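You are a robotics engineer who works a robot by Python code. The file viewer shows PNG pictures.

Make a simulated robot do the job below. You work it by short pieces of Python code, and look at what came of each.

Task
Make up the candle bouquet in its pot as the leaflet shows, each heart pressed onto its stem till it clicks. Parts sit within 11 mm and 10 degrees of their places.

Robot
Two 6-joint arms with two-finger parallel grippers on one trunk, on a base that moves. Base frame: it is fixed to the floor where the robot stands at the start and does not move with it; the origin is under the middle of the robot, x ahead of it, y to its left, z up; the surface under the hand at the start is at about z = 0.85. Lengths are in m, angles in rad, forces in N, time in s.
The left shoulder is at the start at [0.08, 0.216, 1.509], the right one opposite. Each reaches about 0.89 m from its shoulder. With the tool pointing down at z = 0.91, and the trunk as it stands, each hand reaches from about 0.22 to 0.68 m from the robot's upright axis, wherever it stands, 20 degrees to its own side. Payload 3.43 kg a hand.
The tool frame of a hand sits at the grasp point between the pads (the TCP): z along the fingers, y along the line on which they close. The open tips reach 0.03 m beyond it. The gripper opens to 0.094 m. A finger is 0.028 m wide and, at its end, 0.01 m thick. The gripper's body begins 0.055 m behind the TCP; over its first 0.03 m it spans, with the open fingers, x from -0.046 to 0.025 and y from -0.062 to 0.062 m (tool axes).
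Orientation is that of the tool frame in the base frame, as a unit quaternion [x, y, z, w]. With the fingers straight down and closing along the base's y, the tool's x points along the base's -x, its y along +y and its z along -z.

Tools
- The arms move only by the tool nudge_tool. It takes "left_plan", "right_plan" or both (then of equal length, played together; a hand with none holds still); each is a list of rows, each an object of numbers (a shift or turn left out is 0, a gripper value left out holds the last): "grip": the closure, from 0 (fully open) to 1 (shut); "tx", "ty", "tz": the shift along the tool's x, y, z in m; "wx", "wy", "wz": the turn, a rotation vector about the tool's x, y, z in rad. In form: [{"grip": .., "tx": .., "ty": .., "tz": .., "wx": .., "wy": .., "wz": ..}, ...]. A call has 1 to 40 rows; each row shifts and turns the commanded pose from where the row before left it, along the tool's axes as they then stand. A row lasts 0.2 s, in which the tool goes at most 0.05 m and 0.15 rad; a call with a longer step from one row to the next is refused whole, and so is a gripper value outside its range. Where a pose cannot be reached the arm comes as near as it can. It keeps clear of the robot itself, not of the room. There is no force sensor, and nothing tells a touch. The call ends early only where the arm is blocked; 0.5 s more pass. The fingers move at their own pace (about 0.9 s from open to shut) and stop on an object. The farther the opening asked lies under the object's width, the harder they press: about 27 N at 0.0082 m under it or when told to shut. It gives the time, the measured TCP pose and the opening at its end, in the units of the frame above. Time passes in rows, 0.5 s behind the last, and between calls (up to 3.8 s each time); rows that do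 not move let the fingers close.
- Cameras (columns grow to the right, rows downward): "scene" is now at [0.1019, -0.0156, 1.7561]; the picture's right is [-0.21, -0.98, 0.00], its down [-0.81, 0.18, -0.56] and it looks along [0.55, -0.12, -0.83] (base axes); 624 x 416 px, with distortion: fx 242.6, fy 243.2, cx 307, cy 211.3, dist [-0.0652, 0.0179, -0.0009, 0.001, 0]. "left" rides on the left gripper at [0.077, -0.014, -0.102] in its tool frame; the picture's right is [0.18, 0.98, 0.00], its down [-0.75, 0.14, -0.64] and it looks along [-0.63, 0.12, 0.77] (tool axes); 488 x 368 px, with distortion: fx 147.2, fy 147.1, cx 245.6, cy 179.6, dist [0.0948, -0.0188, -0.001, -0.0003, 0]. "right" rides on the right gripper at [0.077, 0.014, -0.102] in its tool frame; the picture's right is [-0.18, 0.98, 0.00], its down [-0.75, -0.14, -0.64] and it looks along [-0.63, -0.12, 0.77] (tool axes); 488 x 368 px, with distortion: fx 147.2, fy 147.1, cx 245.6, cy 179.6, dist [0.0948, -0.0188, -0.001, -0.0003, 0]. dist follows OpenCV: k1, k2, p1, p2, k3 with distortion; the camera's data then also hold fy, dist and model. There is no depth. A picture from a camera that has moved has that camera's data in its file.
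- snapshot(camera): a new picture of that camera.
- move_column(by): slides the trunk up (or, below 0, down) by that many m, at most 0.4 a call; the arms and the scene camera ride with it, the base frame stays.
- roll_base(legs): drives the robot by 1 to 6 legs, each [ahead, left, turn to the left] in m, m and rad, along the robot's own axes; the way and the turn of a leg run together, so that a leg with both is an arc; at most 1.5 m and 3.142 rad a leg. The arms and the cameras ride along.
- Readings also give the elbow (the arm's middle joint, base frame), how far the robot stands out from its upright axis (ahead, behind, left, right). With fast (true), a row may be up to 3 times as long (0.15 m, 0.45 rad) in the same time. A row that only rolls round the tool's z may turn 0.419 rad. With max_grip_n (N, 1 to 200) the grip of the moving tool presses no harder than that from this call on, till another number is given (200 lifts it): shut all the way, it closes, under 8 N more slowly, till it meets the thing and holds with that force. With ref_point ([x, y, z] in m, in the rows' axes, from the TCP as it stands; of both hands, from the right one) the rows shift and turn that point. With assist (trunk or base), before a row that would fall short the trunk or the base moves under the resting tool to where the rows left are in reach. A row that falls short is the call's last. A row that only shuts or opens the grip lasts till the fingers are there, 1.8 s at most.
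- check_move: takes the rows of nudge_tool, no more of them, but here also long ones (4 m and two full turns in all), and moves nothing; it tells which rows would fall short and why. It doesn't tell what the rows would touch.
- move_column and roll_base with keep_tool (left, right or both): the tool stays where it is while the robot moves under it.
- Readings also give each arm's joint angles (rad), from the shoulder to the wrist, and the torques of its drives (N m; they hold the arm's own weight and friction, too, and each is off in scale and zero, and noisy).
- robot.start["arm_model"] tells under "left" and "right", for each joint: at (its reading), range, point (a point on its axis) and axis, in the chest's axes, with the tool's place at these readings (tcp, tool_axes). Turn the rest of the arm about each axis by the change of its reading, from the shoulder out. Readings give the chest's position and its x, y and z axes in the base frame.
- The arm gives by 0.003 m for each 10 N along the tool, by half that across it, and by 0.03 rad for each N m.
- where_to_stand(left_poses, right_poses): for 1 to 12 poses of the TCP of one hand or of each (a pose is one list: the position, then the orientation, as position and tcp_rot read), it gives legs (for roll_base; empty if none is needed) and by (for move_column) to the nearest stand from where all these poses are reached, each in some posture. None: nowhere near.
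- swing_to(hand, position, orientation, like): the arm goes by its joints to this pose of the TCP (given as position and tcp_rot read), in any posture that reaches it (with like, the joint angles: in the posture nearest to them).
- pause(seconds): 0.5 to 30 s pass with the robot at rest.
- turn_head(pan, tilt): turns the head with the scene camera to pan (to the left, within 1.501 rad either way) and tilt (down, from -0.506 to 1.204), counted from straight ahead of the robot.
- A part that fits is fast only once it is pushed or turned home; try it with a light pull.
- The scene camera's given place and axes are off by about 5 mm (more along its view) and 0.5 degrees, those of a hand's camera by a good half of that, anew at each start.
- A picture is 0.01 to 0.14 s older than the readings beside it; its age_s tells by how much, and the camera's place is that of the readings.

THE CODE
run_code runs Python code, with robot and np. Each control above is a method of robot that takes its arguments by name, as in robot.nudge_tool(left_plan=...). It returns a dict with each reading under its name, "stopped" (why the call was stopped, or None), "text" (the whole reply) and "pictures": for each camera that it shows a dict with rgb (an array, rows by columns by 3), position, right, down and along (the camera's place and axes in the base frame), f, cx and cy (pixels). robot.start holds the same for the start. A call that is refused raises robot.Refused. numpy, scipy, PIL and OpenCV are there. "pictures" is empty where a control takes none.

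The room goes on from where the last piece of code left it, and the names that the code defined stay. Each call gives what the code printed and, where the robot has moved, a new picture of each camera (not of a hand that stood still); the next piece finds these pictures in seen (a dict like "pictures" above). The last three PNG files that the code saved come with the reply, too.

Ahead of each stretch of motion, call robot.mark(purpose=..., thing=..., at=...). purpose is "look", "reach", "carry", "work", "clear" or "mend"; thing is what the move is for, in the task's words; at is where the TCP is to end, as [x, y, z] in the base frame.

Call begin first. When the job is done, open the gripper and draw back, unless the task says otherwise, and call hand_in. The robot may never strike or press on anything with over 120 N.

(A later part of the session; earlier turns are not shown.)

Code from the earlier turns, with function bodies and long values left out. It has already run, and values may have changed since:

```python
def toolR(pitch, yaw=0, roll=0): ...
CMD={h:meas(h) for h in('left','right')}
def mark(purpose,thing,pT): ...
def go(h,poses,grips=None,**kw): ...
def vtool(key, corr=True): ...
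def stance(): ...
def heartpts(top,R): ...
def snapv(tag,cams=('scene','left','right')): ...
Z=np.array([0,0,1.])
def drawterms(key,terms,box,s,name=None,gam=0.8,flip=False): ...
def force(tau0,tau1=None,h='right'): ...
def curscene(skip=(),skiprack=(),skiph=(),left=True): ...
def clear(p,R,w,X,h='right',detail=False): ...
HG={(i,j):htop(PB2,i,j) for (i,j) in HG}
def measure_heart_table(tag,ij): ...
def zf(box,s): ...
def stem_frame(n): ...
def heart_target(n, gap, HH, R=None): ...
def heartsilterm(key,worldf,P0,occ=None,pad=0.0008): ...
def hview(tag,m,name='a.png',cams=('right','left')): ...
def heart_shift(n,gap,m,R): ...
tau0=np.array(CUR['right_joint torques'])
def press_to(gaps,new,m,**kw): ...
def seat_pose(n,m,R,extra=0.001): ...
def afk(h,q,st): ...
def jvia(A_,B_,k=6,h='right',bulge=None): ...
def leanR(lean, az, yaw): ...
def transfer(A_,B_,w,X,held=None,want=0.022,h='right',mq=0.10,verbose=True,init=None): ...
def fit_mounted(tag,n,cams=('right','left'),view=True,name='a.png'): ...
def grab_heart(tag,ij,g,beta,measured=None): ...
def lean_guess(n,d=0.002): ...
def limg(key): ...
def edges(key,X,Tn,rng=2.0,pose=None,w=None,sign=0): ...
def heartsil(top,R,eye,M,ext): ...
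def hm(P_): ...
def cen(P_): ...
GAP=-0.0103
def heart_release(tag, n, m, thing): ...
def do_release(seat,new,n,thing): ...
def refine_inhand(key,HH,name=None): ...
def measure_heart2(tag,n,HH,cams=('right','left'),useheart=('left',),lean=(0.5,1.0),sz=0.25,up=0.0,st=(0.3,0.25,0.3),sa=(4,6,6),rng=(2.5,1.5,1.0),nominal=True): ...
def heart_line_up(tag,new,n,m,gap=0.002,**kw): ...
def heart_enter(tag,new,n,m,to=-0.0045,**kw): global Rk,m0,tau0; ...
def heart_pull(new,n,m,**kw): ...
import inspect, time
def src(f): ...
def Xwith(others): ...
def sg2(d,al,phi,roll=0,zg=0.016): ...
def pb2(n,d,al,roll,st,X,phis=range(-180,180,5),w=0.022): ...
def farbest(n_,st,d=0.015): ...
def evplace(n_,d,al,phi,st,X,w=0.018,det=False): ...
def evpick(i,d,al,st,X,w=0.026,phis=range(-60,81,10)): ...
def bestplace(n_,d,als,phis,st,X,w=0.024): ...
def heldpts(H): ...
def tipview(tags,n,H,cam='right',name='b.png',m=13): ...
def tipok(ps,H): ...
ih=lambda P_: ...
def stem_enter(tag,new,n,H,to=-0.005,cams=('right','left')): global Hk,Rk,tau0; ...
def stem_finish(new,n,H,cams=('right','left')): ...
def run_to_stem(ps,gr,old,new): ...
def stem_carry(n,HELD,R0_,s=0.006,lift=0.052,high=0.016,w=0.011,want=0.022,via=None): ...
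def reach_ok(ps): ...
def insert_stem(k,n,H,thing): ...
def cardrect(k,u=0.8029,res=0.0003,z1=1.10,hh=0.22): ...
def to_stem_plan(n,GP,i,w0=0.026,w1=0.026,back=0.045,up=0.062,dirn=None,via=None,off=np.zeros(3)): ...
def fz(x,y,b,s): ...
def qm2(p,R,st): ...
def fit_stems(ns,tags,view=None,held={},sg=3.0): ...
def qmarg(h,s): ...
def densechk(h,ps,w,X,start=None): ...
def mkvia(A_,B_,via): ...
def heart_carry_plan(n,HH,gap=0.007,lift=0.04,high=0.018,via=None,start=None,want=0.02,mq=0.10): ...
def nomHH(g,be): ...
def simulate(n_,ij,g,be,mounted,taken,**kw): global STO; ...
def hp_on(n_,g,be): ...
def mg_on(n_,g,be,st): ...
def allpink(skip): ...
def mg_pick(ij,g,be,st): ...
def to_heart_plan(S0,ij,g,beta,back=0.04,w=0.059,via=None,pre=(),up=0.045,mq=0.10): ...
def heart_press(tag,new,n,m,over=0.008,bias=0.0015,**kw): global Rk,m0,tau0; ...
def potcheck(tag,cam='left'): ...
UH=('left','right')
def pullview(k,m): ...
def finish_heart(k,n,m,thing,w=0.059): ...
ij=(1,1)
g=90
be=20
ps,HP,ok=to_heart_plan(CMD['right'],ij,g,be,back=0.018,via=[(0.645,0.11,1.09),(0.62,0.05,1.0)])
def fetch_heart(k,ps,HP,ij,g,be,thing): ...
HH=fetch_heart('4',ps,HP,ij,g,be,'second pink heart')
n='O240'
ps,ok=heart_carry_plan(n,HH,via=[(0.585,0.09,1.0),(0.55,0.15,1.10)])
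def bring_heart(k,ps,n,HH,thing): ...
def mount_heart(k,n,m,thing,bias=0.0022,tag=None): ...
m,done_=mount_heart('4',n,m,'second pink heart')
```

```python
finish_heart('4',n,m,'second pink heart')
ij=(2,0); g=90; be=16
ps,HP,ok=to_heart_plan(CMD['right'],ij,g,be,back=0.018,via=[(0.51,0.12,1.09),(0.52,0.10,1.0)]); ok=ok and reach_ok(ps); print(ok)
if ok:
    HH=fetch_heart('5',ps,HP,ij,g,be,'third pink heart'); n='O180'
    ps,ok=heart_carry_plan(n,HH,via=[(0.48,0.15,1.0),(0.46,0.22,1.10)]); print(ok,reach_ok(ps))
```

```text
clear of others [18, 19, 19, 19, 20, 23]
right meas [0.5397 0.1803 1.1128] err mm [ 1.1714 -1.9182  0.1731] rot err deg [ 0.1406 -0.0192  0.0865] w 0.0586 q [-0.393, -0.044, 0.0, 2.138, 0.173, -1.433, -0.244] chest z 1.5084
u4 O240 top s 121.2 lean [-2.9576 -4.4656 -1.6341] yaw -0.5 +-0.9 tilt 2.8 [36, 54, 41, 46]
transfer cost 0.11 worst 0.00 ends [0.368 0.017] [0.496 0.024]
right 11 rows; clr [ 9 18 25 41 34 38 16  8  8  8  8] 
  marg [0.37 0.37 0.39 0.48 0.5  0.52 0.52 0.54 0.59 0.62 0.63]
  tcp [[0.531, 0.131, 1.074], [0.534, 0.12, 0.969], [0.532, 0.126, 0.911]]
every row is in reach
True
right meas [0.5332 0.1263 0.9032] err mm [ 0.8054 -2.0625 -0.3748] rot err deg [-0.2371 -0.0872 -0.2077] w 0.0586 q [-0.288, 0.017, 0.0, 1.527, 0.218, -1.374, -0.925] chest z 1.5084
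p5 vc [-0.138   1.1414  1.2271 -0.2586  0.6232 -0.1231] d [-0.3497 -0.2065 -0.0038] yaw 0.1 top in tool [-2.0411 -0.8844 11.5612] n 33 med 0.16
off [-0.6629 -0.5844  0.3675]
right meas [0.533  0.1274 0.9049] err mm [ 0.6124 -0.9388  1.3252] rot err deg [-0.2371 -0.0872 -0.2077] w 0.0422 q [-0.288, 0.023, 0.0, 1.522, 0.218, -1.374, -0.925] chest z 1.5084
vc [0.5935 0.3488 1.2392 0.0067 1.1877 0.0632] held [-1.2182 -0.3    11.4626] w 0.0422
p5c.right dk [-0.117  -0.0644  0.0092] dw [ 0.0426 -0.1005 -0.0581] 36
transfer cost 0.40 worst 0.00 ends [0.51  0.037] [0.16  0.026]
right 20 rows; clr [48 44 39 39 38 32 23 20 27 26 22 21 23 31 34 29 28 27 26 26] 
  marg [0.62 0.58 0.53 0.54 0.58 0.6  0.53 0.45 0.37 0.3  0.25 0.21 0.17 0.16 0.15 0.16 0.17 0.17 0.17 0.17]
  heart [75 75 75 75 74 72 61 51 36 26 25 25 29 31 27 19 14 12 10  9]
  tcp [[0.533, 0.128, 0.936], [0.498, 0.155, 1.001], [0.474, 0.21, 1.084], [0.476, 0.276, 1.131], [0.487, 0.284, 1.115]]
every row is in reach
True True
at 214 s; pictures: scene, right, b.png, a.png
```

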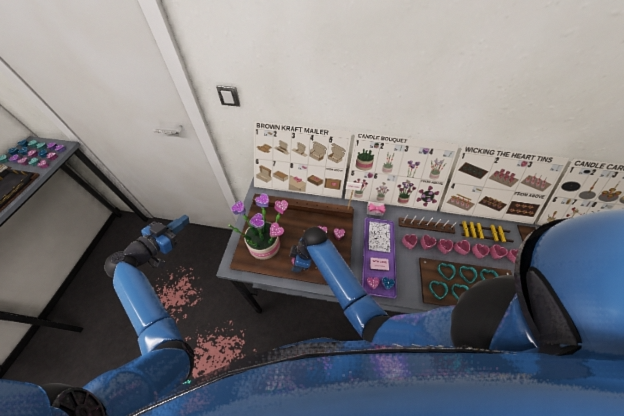

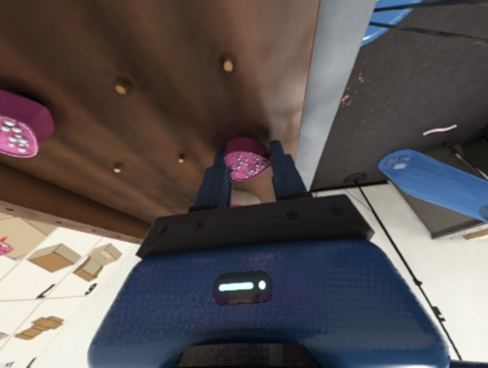

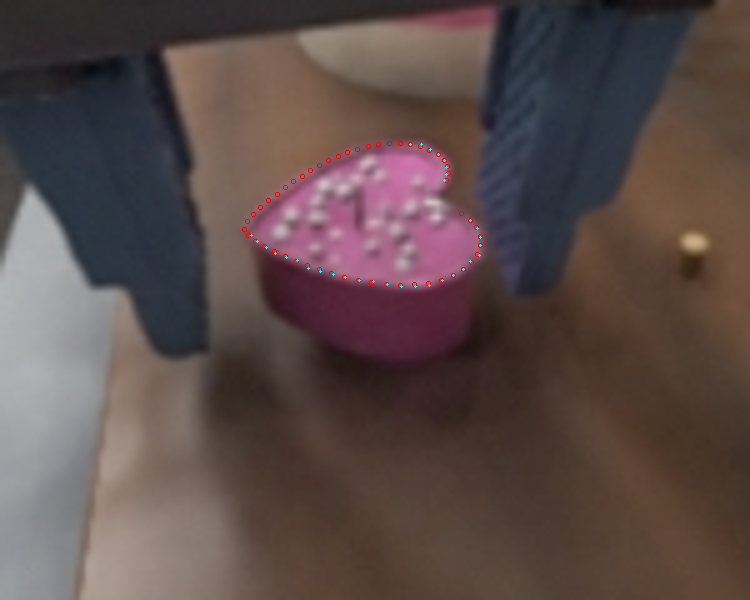

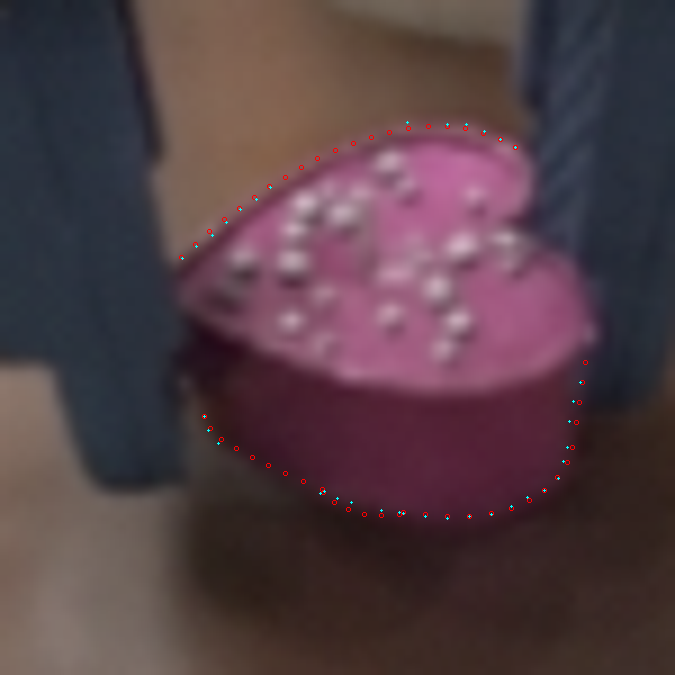

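```python
m=bring_heart('5',ps,n,HH,'third pink heart')
```

```text
right meas [0.4881 0.282  1.1154] err mm [ 1.0013 -2.4211  1.381 ] rot err deg [0.2134 0.2103 0.1474] w 0.0422 q [-0.916, 0.326, 0.0, 1.702, -0.595, -1.801, 1.089] chest z 1.5084
q5 gap 8.2 off radial -0.13 tang 0.58 tilt 0.4 yaw 0.2 | heart s 139.5 stem s 99.5 lean rad 4.4 tang -1.1
   dk [0.2458 0.0865 0.1336] dw [ 0.0049 -0.014  -0.0432] n [33, 58, 46, 21] med [0.16, 0.3, 0.21, 0.13] vc [-1.0054 -0.0664 -1.2168  0.0687  0.5037 -0.2961]
at 218 s; pictures: scene, right, a.png
```

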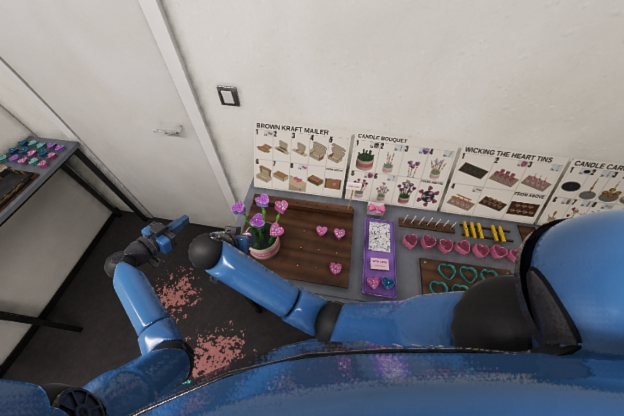

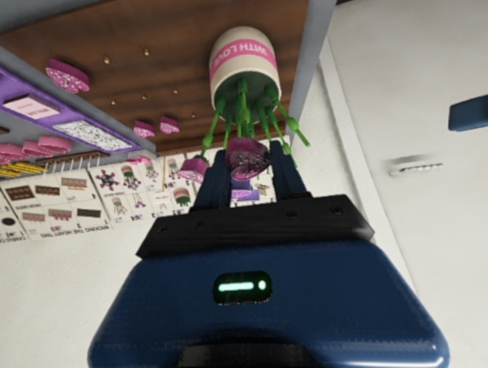

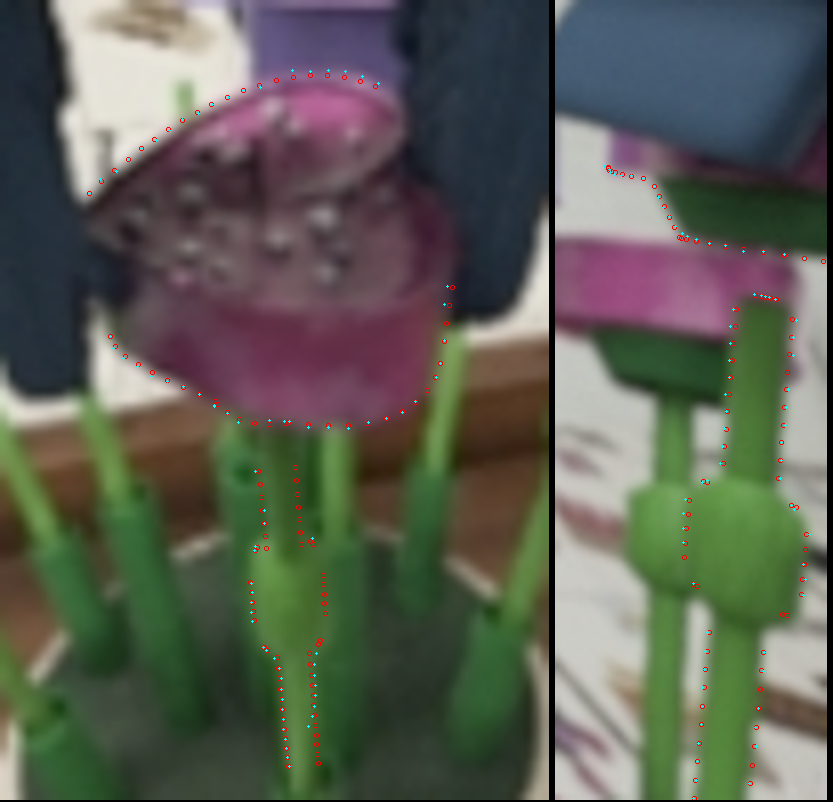

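```python
m,done_=mount_heart('5',n,m,'third pink heart',bias=0.0015); print(done_)
```

```text
right meas [0.4925 0.2831 1.1024] err mm [ 1.7945 -1.0878 -1.6214] rot err deg [-0.0207  0.1247 -0.077 ] w 0.0422 q [-0.908, 0.319, 0.0, 1.672, -0.59, -1.766, 1.105] chest z 1.5084
axial 1.2
e5 gap -4.7 off radial 0.24 tang 0.50 tilt 0.4 yaw 0.1 | heart s 126.6 stem s 99.4 lean rad 4.8 tang -1.0
   dk [ 0.0778  0.0577 -0.0433] dw [ 0.0201 -0.0585 -0.0062] n [37, 50, 46, 21] med [0.23, 0.26, 0.2, 0.06] vc [-0.8067  0.6856 -0.4999 -1.3853  1.34    1.1553]
right meas [0.4936 0.2838 1.0975] err mm [-2.5632  0.312   6.3091] rot err deg [ 0.0438 -0.3856 -0.1863] w 0.0422 q [-0.901, 0.319, 0.0, 1.648, -0.59, -1.74, 1.112] chest z 1.5099
F [  3.7601   2.5184 -19.4215] axial -19.6 inward -2.1
s5a gap -10.8 off radial -0.31 tang 0.91 tilt 0.8 yaw 0.0 | heart s 120.4 stem s 99.3 lean rad 4.5 tang -1.8
   dk [0.0587 0.116  0.1426] dw [-0.0306  0.0853  0.0373] n [30, 46, 51, 9] med [0.13, 0.22, 0.12, 0.08] vc [-0.9111  0.075  -0.429  -0.3484  1.8097 -0.5527]
s5a.left vc [ 0.6299  0.3581 -0.2641 -1.549  -0.0797  0.1165]
right meas [0.4913 0.2825 1.1035] err mm [ 0.5929 -1.0649 -0.136 ] rot err deg [ 0.11   -0.3355 -0.0227] w 0.0422 q [-0.909, 0.318, 0.0, 1.676, -0.595, -1.765, 1.103] chest z 1.5094
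s5b gap -4.9 off radial -0.27 tang 0.23 tilt 0.2 yaw 0.1 | heart s 126.6 stem s 99.6 lean rad 4.6 tang -0.1
   dk [-0.0261  0.0223 -0.0751] dw [ 0.008  -0.0717 -0.0021] n [39, 44, 46, 25] med [0.16, 0.31, 0.19, 0.09] vc [-0.2166 -0.6998 -1.9489  1.4483 -0.254   1.237 ]
True
at 222 s; pictures: scene, right, b.png, a.png
```

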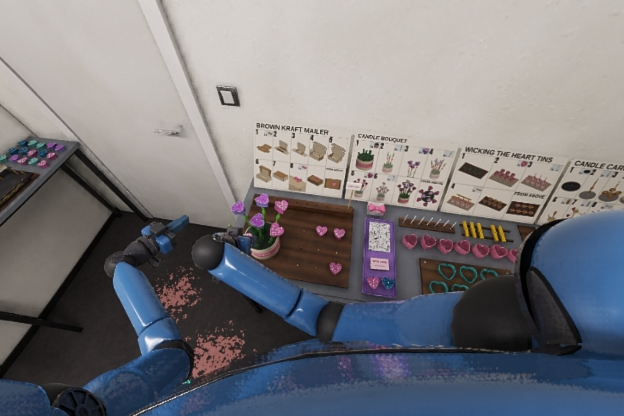

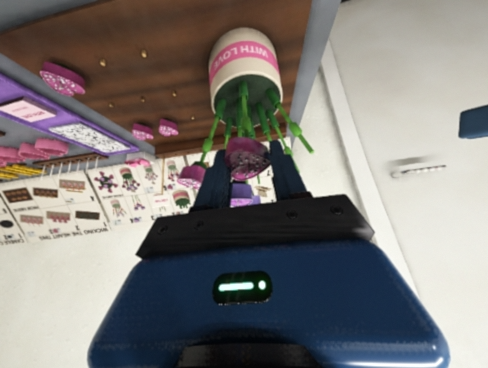

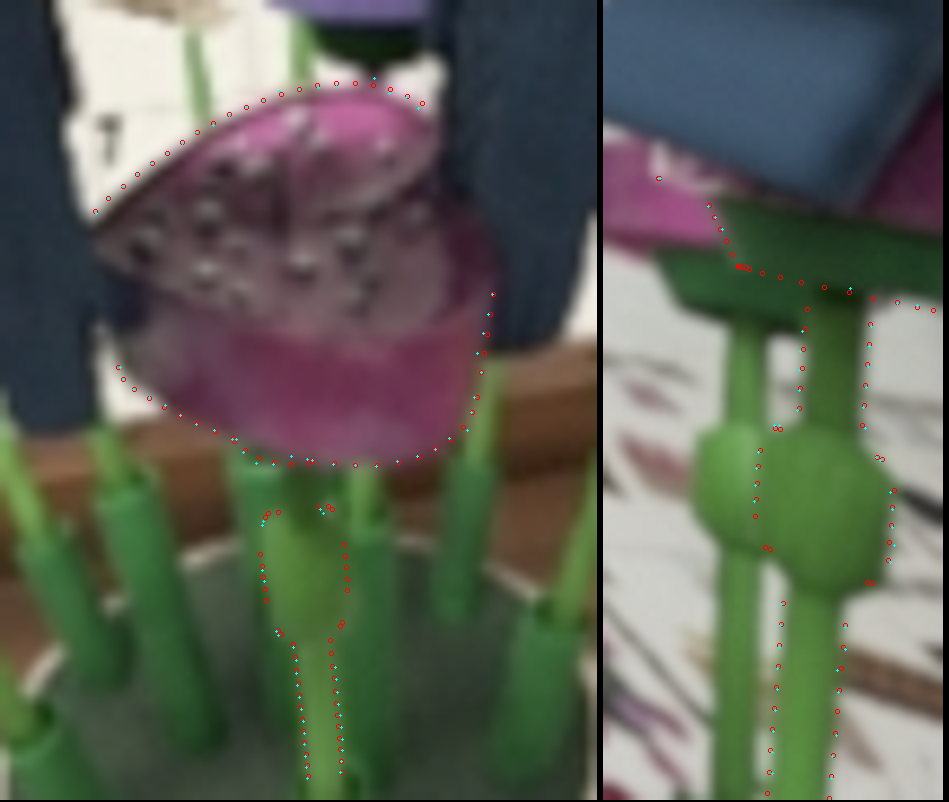

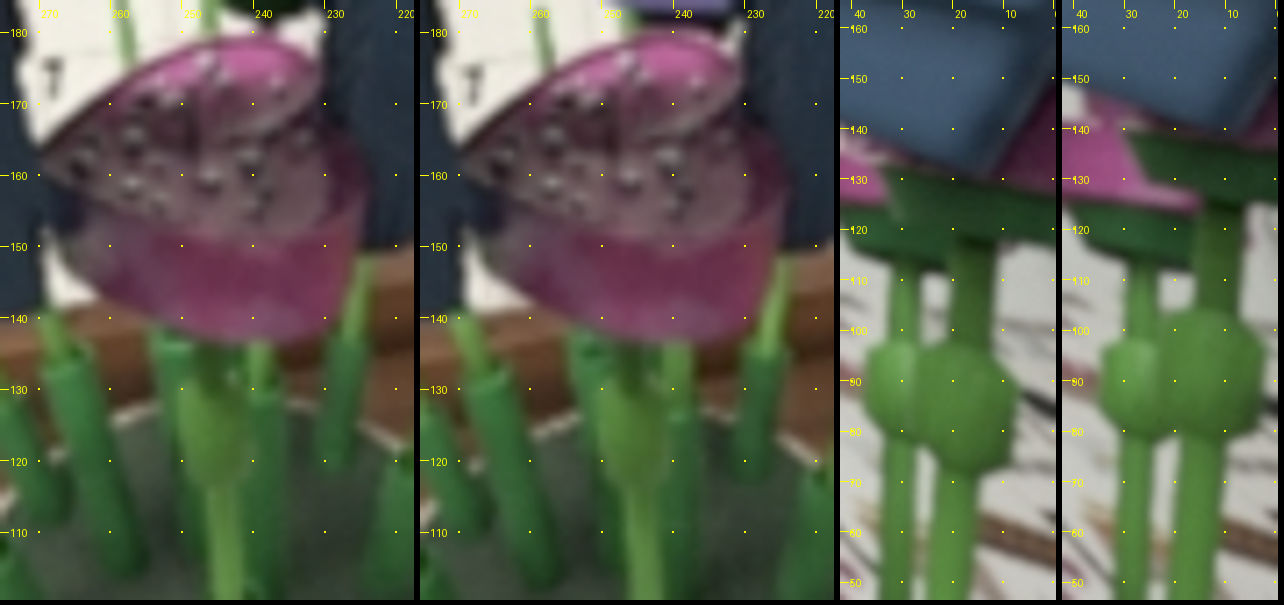

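```python
for up in(0.002,0.004,0.006):
    m_=measure_heart2('s5b',n,m['H'],lean=(1.2,1.2),nominal=False,sz=3.0,up=up,rng=(3.2,2,1.3,1.0),useheart=UH)
hview('s5b',m_)
```

```text
s5b gap -4.8 off radial -0.31 tang 0.31 tilt 0.2 yaw 0.1 | heart s 126.7 stem s 99.6 lean rad 4.7 tang -0.1
   dk [ 0.0152 -0.0096 -0.0521] dw [ 0.0211 -0.0545 -0.0055] n [38, 44, 45, 25] med [0.16, 0.32, 0.2, 0.09] vc [-0.1988 -0.7282 -1.9188  1.4193 -0.301   1.2069]
s5b gap -11.2 off radial -0.41 tang 0.57 tilt 0.1 yaw 0.1 | heart s 126.6 stem s 105.9 lean rad 5.0 tang -0.4
   dk [ 0.0301  0.0033 -0.0414] dw [ 0.0137 -0.0392 -0.0038] n [36, 39, 46, 25] med [0.16, 0.22, 0.2, 0.1] vc [-0.2123 -0.7259 -1.9285  1.3912 -0.271   1.2823]
s5b gap -11.2 off radial -0.43 tang 0.59 tilt 0.1 yaw 0.1 | heart s 126.7 stem s 106.0 lean rad 5.1 tang -0.5
   dk [ 0.0286  0.0016 -0.0406] dw [ 0.0138 -0.0402 -0.0042] n [36, 39, 46, 25] med [0.17, 0.23, 0.19, 0.1] vc [-0.2129 -0.7164 -1.9276  1.4155 -0.2715  1.2731]
at 222 s; pictures: a.png
```

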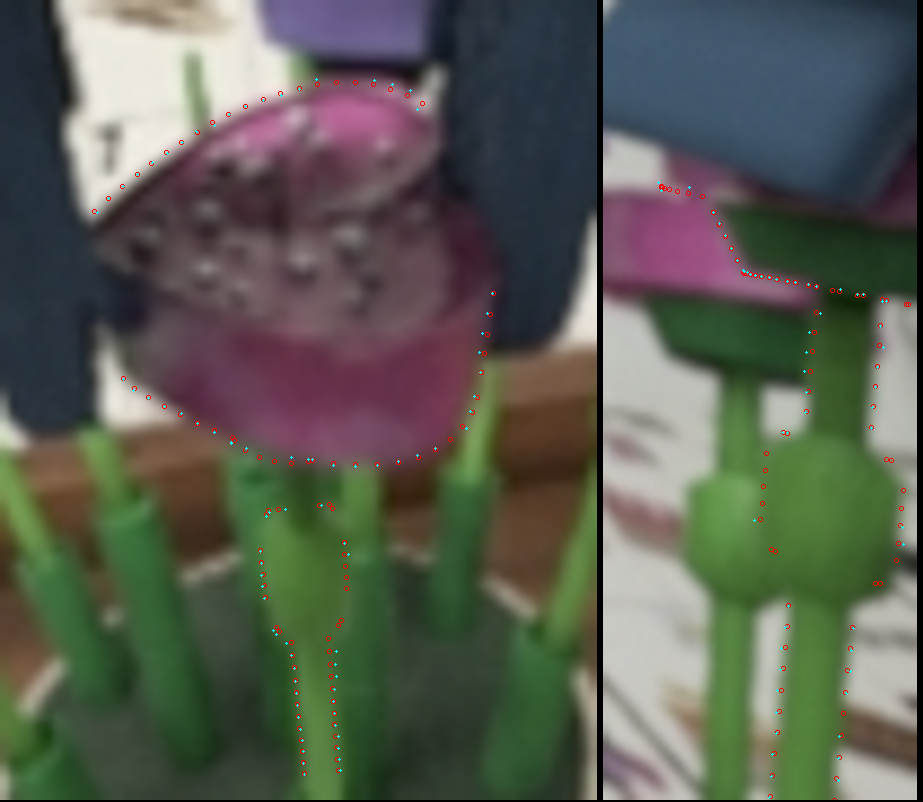

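```python
m=m_
exec(inspect.getsource(heart_pull).replace("up=0.002","up=0.0038"))
finish_heart('5',n,m,'third pink heart')
ij=(0,1); g=-90; be=16
ps,HP,ok=to_heart_plan(CMD['right'],ij,g,be,back=0.018,via=[(0.48,0.17,1.15),(0.61,0.06,1.06)]); ok=ok and reach_ok(ps); print(ok)
```

```text
clear of others [27, 28, 28, 28, 29, 33]
right meas [0.4817 0.2824 1.112 ] err mm [ 1.0656 -0.3093 -2.6192] rot err deg [-0.0155  0.225   0.0639] w 0.059 q [-0.929, 0.321, 0.0, 1.703, -0.602, -1.803, 1.1] chest z 1.5094
u5 O180 top s 120.7 lean [-5.137  -0.0325 -1.5706] yaw -0.2 +-0.9 tilt 2.0 [33, 48, 45, 27]
transfer cost 1.12 worst 0.10 ends [0.141 0.017] [0.369 0.01 ]
right 27 rows; clr [10 22 28 34 37 38 42 52 68 83 98 96 92 91 94 77 59 39 29 20 15 11 10  8  8  8  8] 
  marg [0.14 0.11 0.11 0.13 0.12 0.12 0.11 0.11 0.11 0.11 0.11 0.11 0.11 0.12 0.13 0.15 0.18 0.21 0.24 0.27 0.3  0.32 0.36 0.33 0.29 0.26 0.25]
  tcp [[0.459, 0.23, 1.14], [0.492, 0.17, 1.155], [0.527, 0.116, 1.165], [0.563, 0.063, 1.167], [0.615, 0.012, 1.145], [0.682, 0.011, 1.055], [0.693, 0.05, 0.979], [0.682, 0.071, 0.921], [0.682, 0.066, 0.904]]
every row is in reach
True
at 224 s; pictures: scene, right, a.png
```

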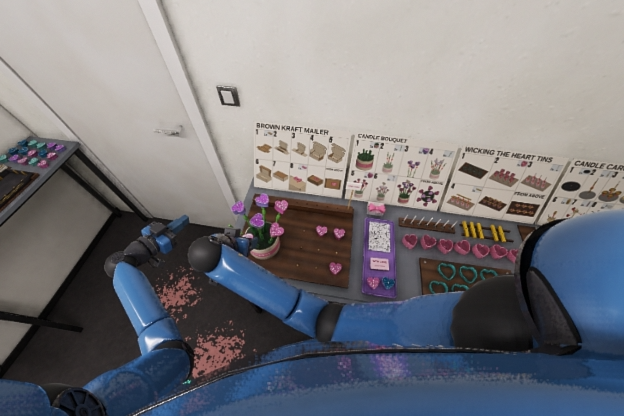

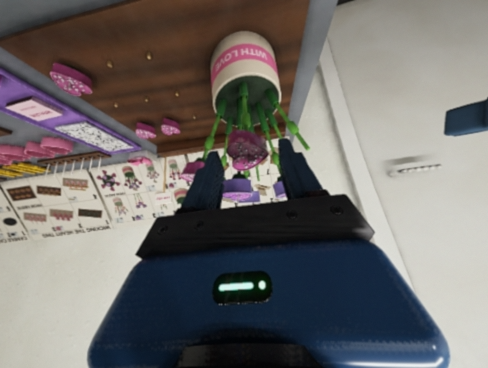

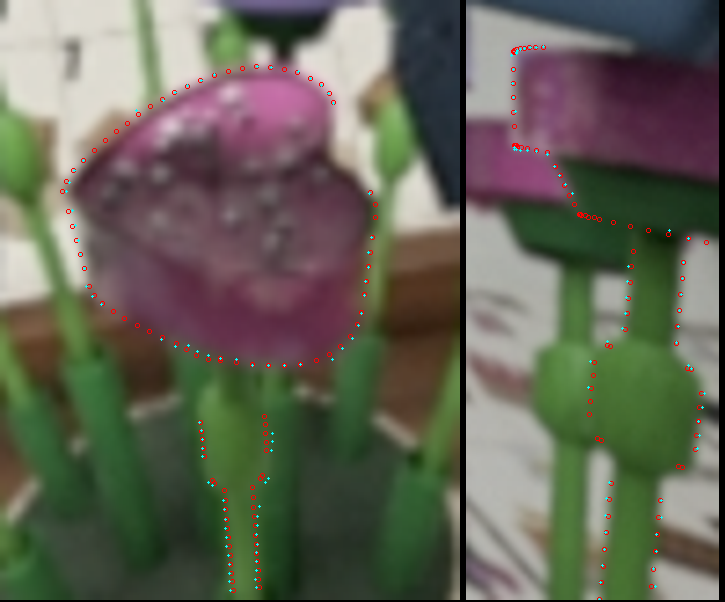

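```python
Xn=curscene(skiph=[ij])
for lab,P_ in[('axis 45',(HP[0]-HP[1][:,2]*0.045,HP[1])),('vert 45',(HP[0]+Z*0.045,HP[1])),('grip',HP)]: print(lab,np.round(clear(*P_,0.059,Xn,detail=True)*1e3))
print([round(clear(*p,0.059,Xn)*1e3) for p in ps[-11:]])
```

```text
axis 45 [56. 63. 80. 85. 76. 44. 12. 22. 10.]
vert 45 [48. 54. 74. 79. 73. 55. 12. 34. 14.]
grip [37. 45. 47. 54. 80. 75. 38. 22. 48.]
[59, 39, 29, 20, 15, 11, 13, 22, 22, 22, 22]
at 224 s; pictures: none, as the robot has not moved
```

```python
ps,HP,ok=to_heart_plan(CMD['right'],ij,g,be,back=0.018,via=[(0.48,0.17,1.14),(0.62,0.05,1.04)],up=0.031); ok=ok or True
print([round(clear(*p,0.059,Xn)*1e3) for p in ps[-11:]]); Xh=heartpts(HG[ij],np.eye(3)); print([round(clear(*p,0.059,Xh)*1e3) for p in ps[-11:]]); print(np.array([p for p,R in ps[-9:]]).round(3)); print(reach_ok(ps))
```

```text
transfer cost 0.89 worst 0.02 ends [0.141 0.017] [0.392 0.012]
right 21 rows; clr [10 21 32 43 30 19 24 39 28 21 24 29 29 35 30 20 14  8  8  8  8] 
  marg [0.14 0.11 0.11 0.11 0.1  0.1  0.1  0.11 0.12 0.13 0.15 0.17 0.2  0.24 0.28 0.32 0.37 0.33 0.29 0.26 0.25]
  tcp [[0.465, 0.205, 1.15], [0.536, 0.119, 1.123], [0.622, 0.064, 1.061], [0.681, 0.021, 1.003], [0.698, 0.025, 0.96], [0.682, 0.071, 0.921], [0.682, 0.066, 0.904]]
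[38, 29, 35, 35, 30, 20, 15, 22, 22, 22, 22]
[82, 69, 59, 48, 36, 25, 14, 8, 8, 8, 8]
[[0.691 0.015 0.987]
 [0.697 0.016 0.973]
 [0.698 0.025 0.96 ]
 [0.694 0.042 0.948]
 [0.685 0.067 0.936]
 [0.682 0.071 0.921]
 [0.682 0.068 0.911]
 [0.682 0.066 0.906]
 [0.682 0.066 0.904]]
every row is in reach
True
at 224 s; pictures: scene
```

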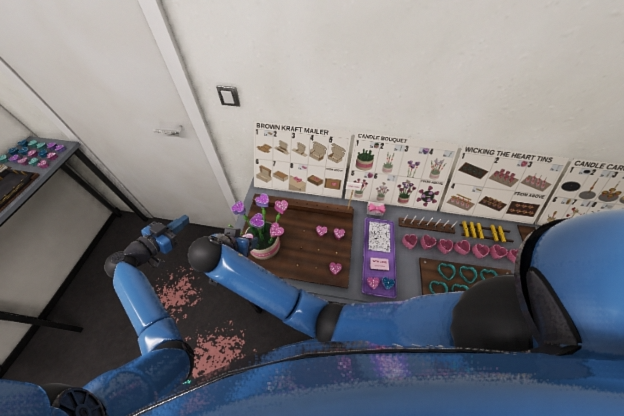

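```python
HH=fetch_heart('6',ps,HP,ij,g,be,'fourth pink heart'); n='O0'
ps,ok=heart_carry_plan(n,HH,lift=0.027,via=[((0.745,0.10,1.0),toolR(10,-60)),((0.75,0.23,1.11),toolR(5,-25))],want=0.023); print(ok,reach_ok(ps)); print(np.array([p for p,R in ps[:6]]).round(3))
```

```text
right meas [0.6814 0.0661 0.903 ] err mm [-0.9564  0.4074 -0.5748] rot err deg [-0.1113  0.1738 -0.2199] w 0.059 q [-0.183, 0.522, 0.0, 0.806, -0.236, -1.489, 2.175] chest z 1.5094
p6 vc [-0.674  -0.3657 -0.0255  0.2449 -0.9531  0.0718] d [ 0.4784 -0.0619  0.0105] yaw 0.9 top in tool [-1.6202  3.3819 11.8631] n 36 med 0.31
off [-0.242   2.6819  0.6694]
right meas [0.6846 0.0629 0.9029] err mm [ 2.2687 -2.7229 -0.6748] rot err deg [ 0.0588  0.2001 -0.2857] w 0.0418 q [-0.178, 0.525, 0.0, 0.801, -0.234, -1.48, 2.171] chest z 1.5094
vc [-0.878  -1.4042 -0.5402  0.8244 -1.1242 -0.1076] held [-0.4215  0.7    11.1206] w 0.0418
p6c.right dk [-0.4543  0.2298 -0.2752] dw [-0.0533 -0.1114  0.0252] 37
transfer cost 0.30 worst 0.00 ends [0.412 0.019] [0.185 0.023]
right 20 rows; clr [21 24 22 24 25 24 23 22 23 27 35 41 39 34 33 26 24 24 23 23] 
  marg [0.26 0.3  0.36 0.36 0.34 0.32 0.3  0.29 0.28 0.27 0.26 0.25 0.23 0.22 0.2  0.18 0.18 0.18 0.18 0.18]
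  heart [ 27  27  28  39  64  91 103  87  73  63  55  51  39  32  25  19  14  12  10   9]
  tcp [[0.689, 0.066, 0.934], [0.737, 0.127, 1.008], [0.742, 0.2, 1.078], [0.71, 0.276, 1.131], [0.698, 0.283, 1.117]]
every row is in reach
True True
[[0.683 0.065 0.909]
 [0.683 0.065 0.92 ]
 [0.689 0.066 0.934]
 [0.708 0.077 0.952]
 [0.721 0.093 0.971]
 [0.73  0.109 0.989]]
at 230 s; pictures: scene, right, b.png, a.png
```

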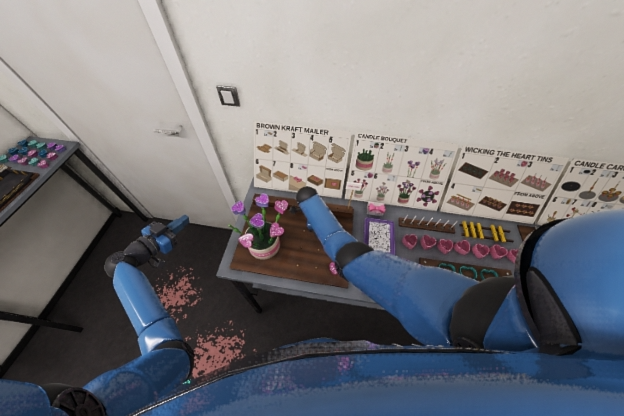

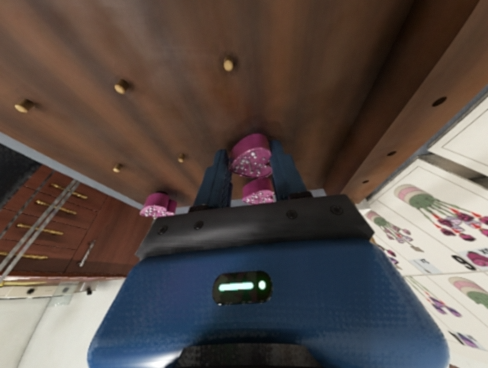

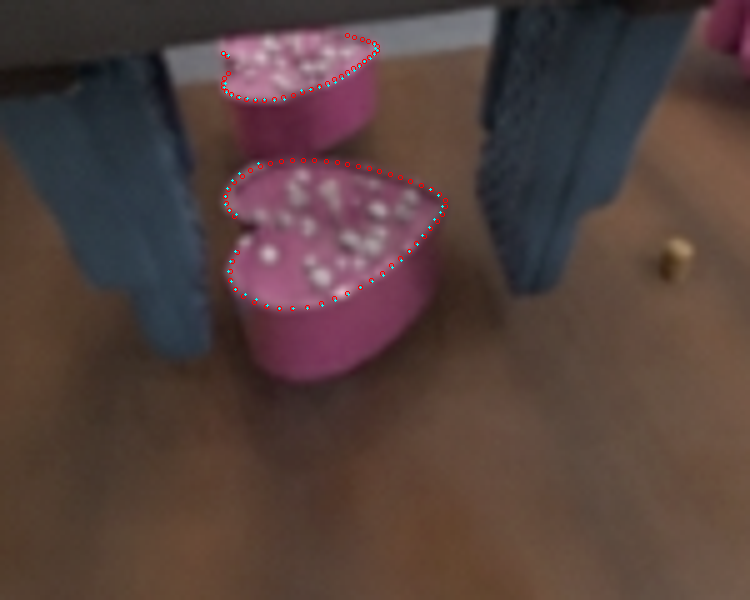

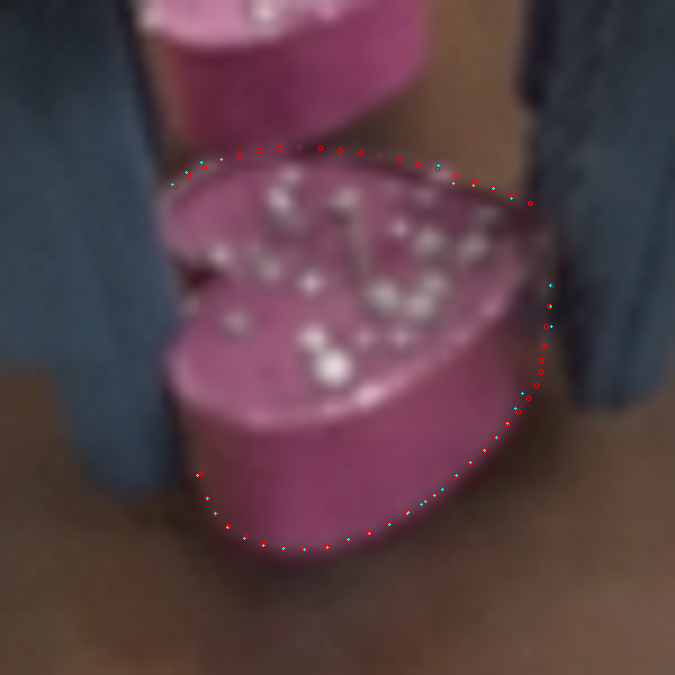

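```python
m=bring_heart('6',ps,n,HH,'fourth pink heart')
```

```text
right meas [0.6987 0.2822 1.1136] err mm [ 0.6427 -0.7629 -2.3036] rot err deg [ 0.0819 -0.0655  0.143 ] w 0.0418 q [-0.375, 0.932, 0.0, 0.745, 0.038, -1.719, 0.756] chest z 1.5094
q6 gap 4.5 off radial -1.36 tang -0.31 tilt 0.3 yaw 0.3 | heart s 135.7 stem s 99.3 lean rad 4.4 tang 0.8
   dk [0.1174 0.1545 0.037 ] dw [-0.0049 -0.01    0.0013] n [42, 44, 42, 54] med [0.26, 0.22, 0.1, 0.19] vc [ 0.0081 -0.5011 -1.6992 -0.2835  1.7847 -2.3386]
at 234 s; pictures: scene, right, a.png
```

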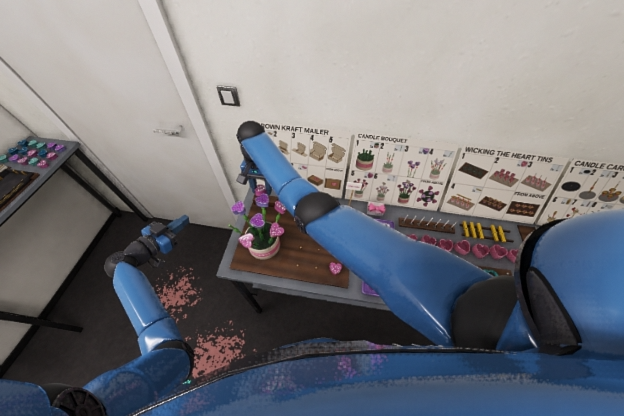

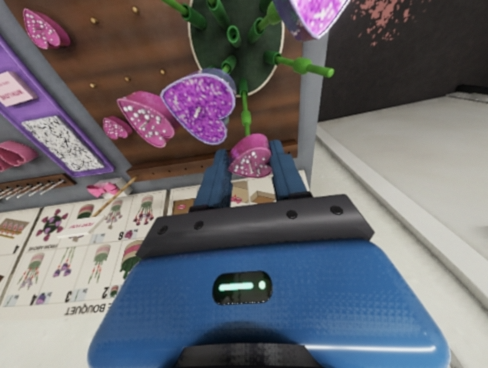

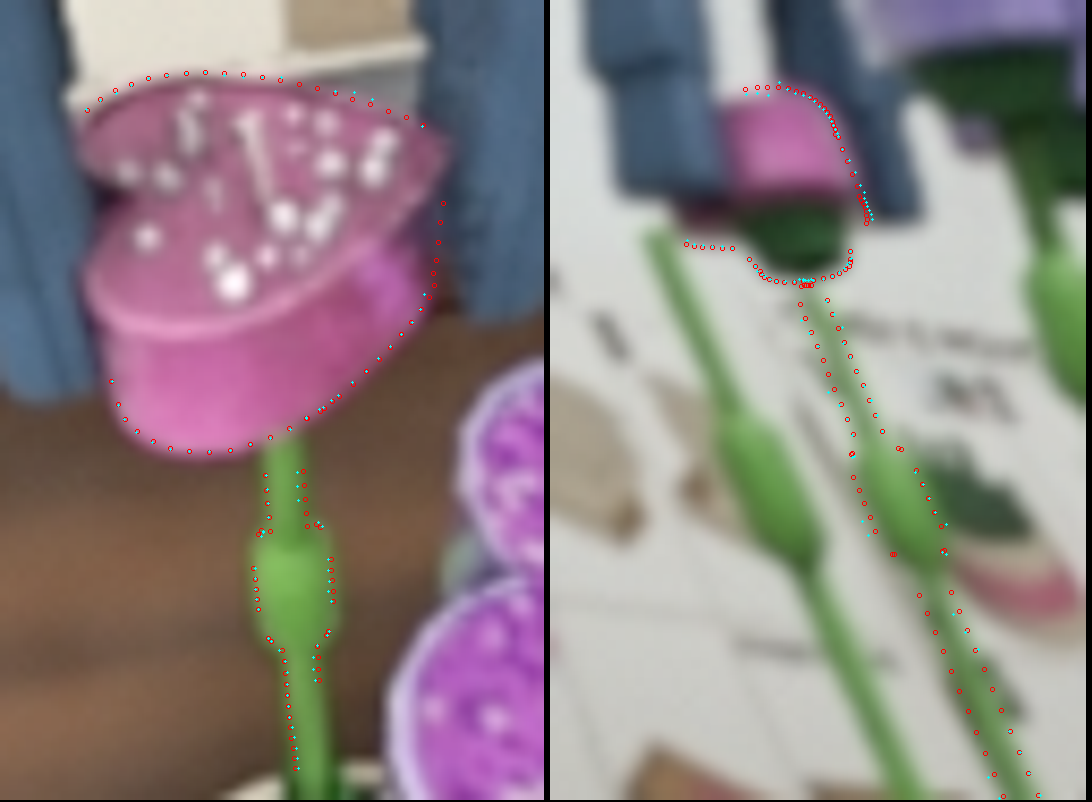

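```python
m,done_=mount_heart('6',n,m,'fourth pink heart',bias=0.0003); print(done_)
```

```text
right meas [0.6956 0.2818 1.1056] err mm [ 0.9604 -1.5267 -0.2537] rot err deg [-0.0955  0.0346 -0.1034] w 0.0418 q [-0.379, 0.929, 0.0, 0.724, 0.038, -1.695, 0.759] chest z 1.5094
axial -0.7
e6 gap -4.5 off radial -0.68 tang -0.31 tilt 0.6 yaw 0.3 | heart s 126.6 stem s 99.2 lean rad 4.1 tang 1.4
   dk [ 0.0112  0.0047 -0.1118] dw [ 0.0093 -0.0682  0.0072] n [37, 34, 37, 54] med [0.21, 0.12, 0.18, 0.22] vc [-0.4922 -1.9539 -0.8138  1.4476  1.4061 -1.5243]
right meas [0.6926 0.2826 1.1001] err mm [ 3.665  -0.915   7.0845] rot err deg [ 0.0452 -0.3957 -0.1135] w 0.0418 q [-0.384, 0.916, 0.0, 0.731, 0.031, -1.681, 0.763] chest z 1.5088
F [ -4.5162   2.3484 -17.1157] axial -17.6 inward -0.7
s6a gap -10.5 off radial -0.25 tang -0.10 tilt 0.6 yaw 0.3 | heart s 120.6 stem s 99.2 lean rad 3.2 tang 1.3
   dk [0.0199 0.0112 0.011 ] dw [ 0.024   0.0083 -0.0049] n [24, 33, 28, 52] med [0.08, 0.15, 0.18, 0.21] vc [-0.7078 -0.382  -0.0077 -0.2362  0.4161 -2.4935]
s6a.left vc [ 0.5897  0.7147  0.0374 -1.5742  0.3651 -1.1481]
right meas [0.6963 0.2807 1.1037] err mm [ 3.224  -2.9868 -2.1413] rot err deg [-0.0023 -0.1716 -0.0004] w 0.0418 q [-0.379, 0.922, 0.0, 0.737, 0.035, -1.696, 0.759] chest z 1.5095
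s6b gap -9.6 off radial 0.00 tang -0.21 tilt 0.2 yaw 0.3 | heart s 125.5 stem s 103.2 lean rad 3.6 tang 0.6
   dk [ 0.0136 -0.008  -0.0688] dw [-0.01   -0.0986  0.0308] n [27, 38, 37, 54] med [0.1, 0.25, 0.18, 0.2] vc [-0.7427 -1.6417 -0.5448  0.5013 -0.8611 -1.4694]
True
at 237 s; pictures: scene, right, b.png, a.png
```

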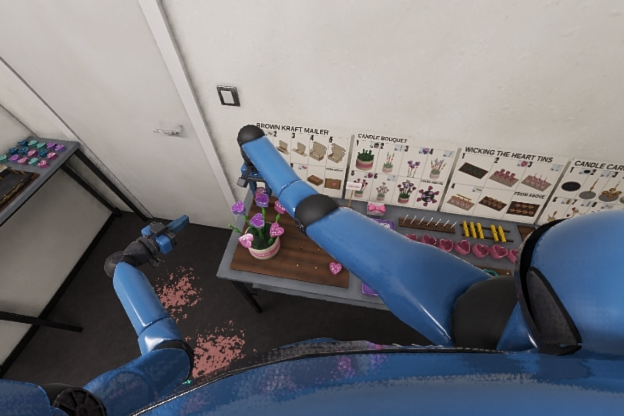

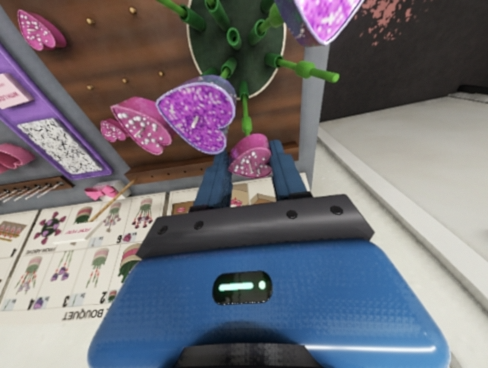

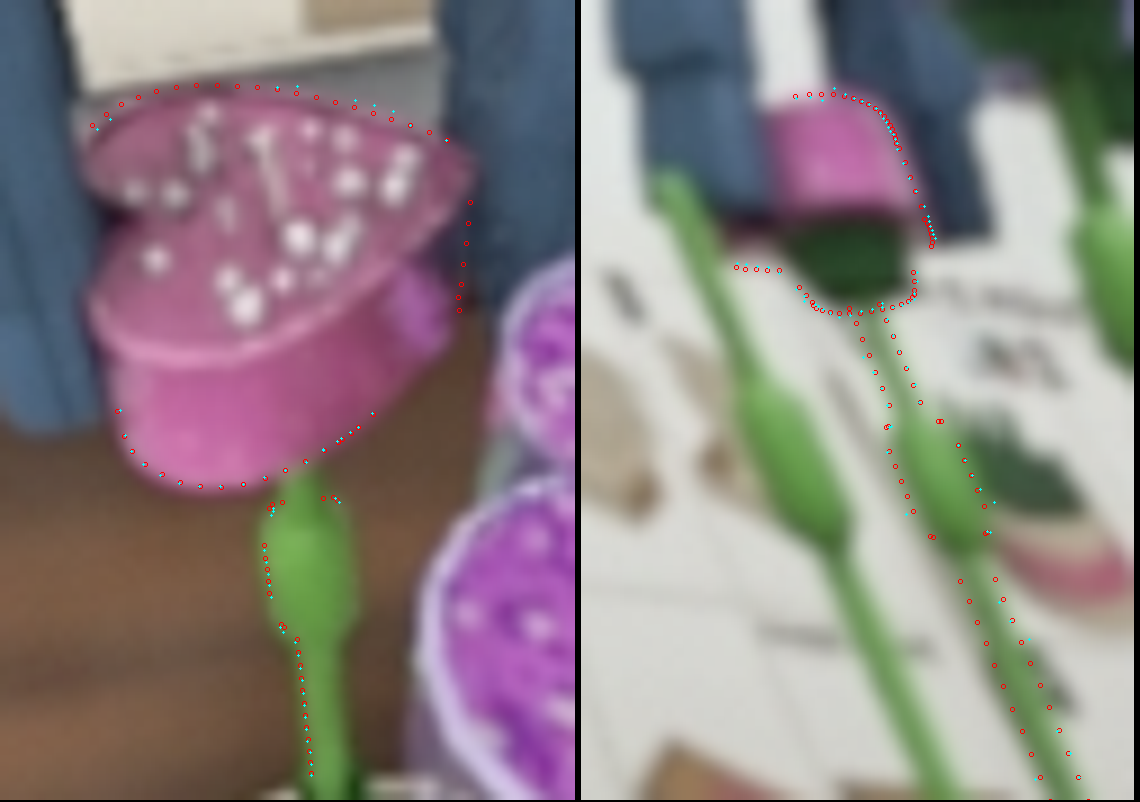

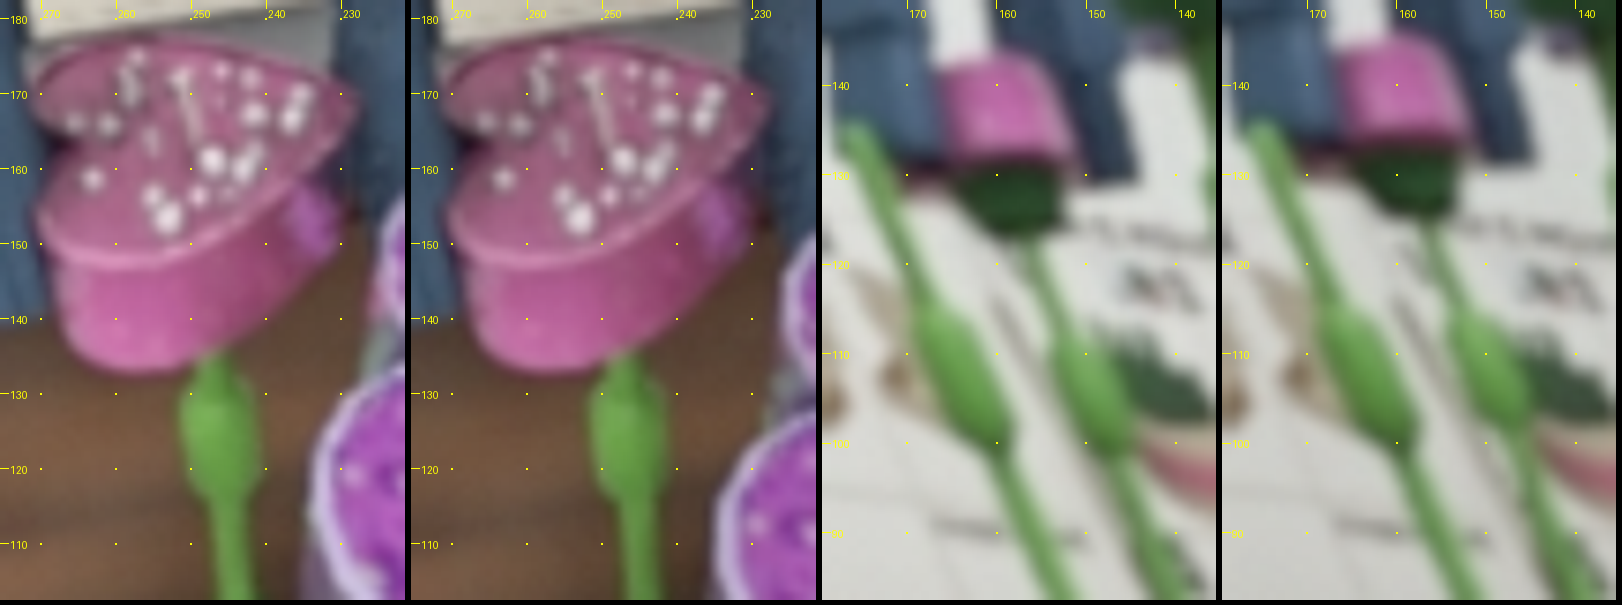

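```python
finish_heart('6',n,m,'fourth pink heart')
st=stance(); print([(b_,round(float(mg_on('O60',-90,b_,st)),2),round(float(mg_pick((0,2),-90,b_,st)),2)) for b_ in(22,24,26,28,30)])
ij=(0,2); g=-90; be=27
ps,HP,ok=to_heart_plan(CMD['right'],ij,g,be,back=0.018,via=[(0.75,0.20,1.12),(0.73,0.06,1.02)],up=0.04); ok=ok and reach_ok(ps); print(ok)
```

```text
clear of others [20, 19, 19, 19, 19, 19]
right meas [0.6955 0.2845 1.1212] err mm [3.0922 1.6147 0.5566] rot err deg [-0.026  -0.0975 -0.0269] w 0.0589 q [-0.38, 0.929, 0.0, 0.775, 0.037, -1.744, 0.764] chest z 1.5095
u6 O0 top s 120.7 lean [ 5.5578  0.7765 -1.6999] yaw 2.2 +-0.8 tilt 2.2 [27, 50, 36, 66]
[(22, 0.07, 0.31), (24, 0.14, 0.31), (26, 0.22, 0.3), (28, 0.29, 0.26), (30, 0.36, 0.21)]
transfer cost 0.44 worst 0.01 ends [0.209 0.019] [0.328 0.017]
right 17 rows; clr [10 19 22 37 63 66 51 35 21 19 27 26 15  8  8  8  8] 
  marg [0.21 0.2  0.19 0.18 0.17 0.17 0.17 0.17 0.18 0.2  0.22 0.26 0.3  0.35 0.32 0.3  0.28]
  tcp [[0.734, 0.231, 1.139], [0.756, 0.129, 1.092], [0.729, 0.039, 1.027], [0.692, 0.009, 0.96], [0.683, 0.0, 0.91]]
every row is in reach
True
at 239 s; pictures: scene, right, a.png
```

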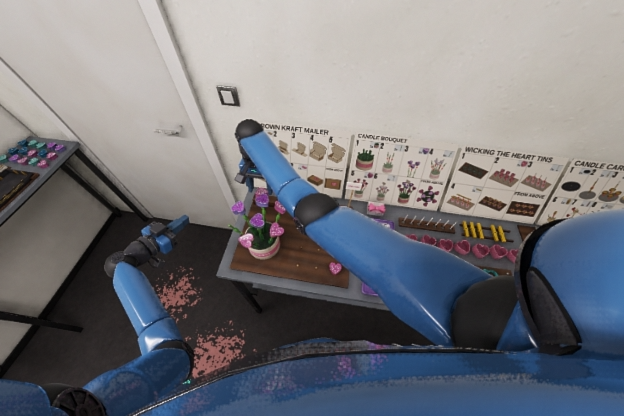

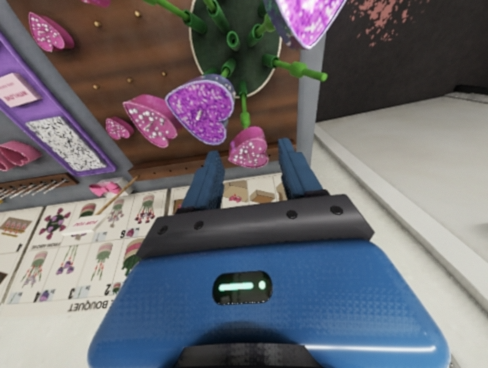

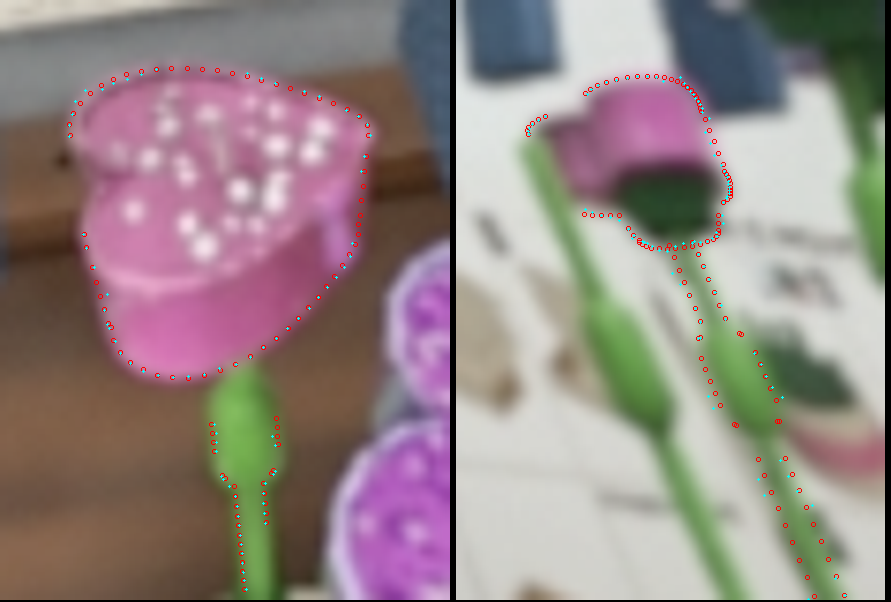

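```python
HH=fetch_heart('7',ps,HP,ij,g,be,'fifth pink heart'); n='O60'
ps,ok=heart_carry_plan(n,HH,lift=0.03,via=[((0.745,0.11,1.05),toolR(20,-45)),((0.745,0.31,1.17),toolR(15,15))],want=0.023); print(ok,reach_ok(ps))
```

```text
right meas [ 0.6842 -0.0066  0.9029] err mm [ 1.5577 -3.0733  0.4493] rot err deg [-0.0877  0.098  -0.2631] w 0.0589 q [-0.124, 0.473, 0.0, 0.84, -0.41, -1.557, 2.133] chest z 1.5095
p7 vc [-0.7346 -1.4335 -0.1179  1.1977 -0.633   0.2581] d [ 0.0735 -0.1822  0.0074] yaw 0.8 top in tool [-0.6954  0.8326 11.5806] n 38 med 0.28
off [1.5746 0.1326 0.0357]
right meas [ 0.6836 -0.0051  0.9026] err mm [ 0.9722 -1.5809  0.1493] rot err deg [ 0.0805  0.155  -0.1773] w 0.0418 q [-0.124, 0.48, 0.0, 0.826, -0.407, -1.552, 2.136] chest z 1.5095
vc [-0.525  -0.3348 -0.1711  0.3353 -0.4063  0.2334] held [-1.9998  0.7    11.697 ] w 0.0418
p7c.right dk [-0.302   0.0936 -0.0436] dw [-0.0217 -0.059   0.0152] 26
transfer cost 0.78 worst 0.02 ends [0.339 0.052] [0.245 0.026]
right 27 rows; clr [44 47 50 36 24 24 22 20 26 31 37 43 47 49 45 28 24 26 31 34 36 36 30 27 26 24 24] 
  marg [0.29 0.34 0.34 0.31 0.29 0.28 0.28 0.27 0.27 0.28 0.28 0.29 0.29 0.3  0.31 0.32 0.33 0.35 0.35 0.31 0.27 0.25 0.25 0.25 0.25 0.25 0.25]
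  heart [97 97 95 80 70 66 57 56 60 76 96 82 71 66 46 32 23 22 22 27 35 28 19 14 12 10  9]
  tcp [[0.685, -0.004, 0.935], [0.73, 0.033, 1.018], [0.756, 0.116, 1.077], [0.752, 0.22, 1.123], [0.71, 0.32, 1.151], [0.647, 0.371, 1.127], [0.646, 0.368, 1.117]]
every row is in reach
True True
at 244 s; pictures: scene, right, b.png, a.png
```

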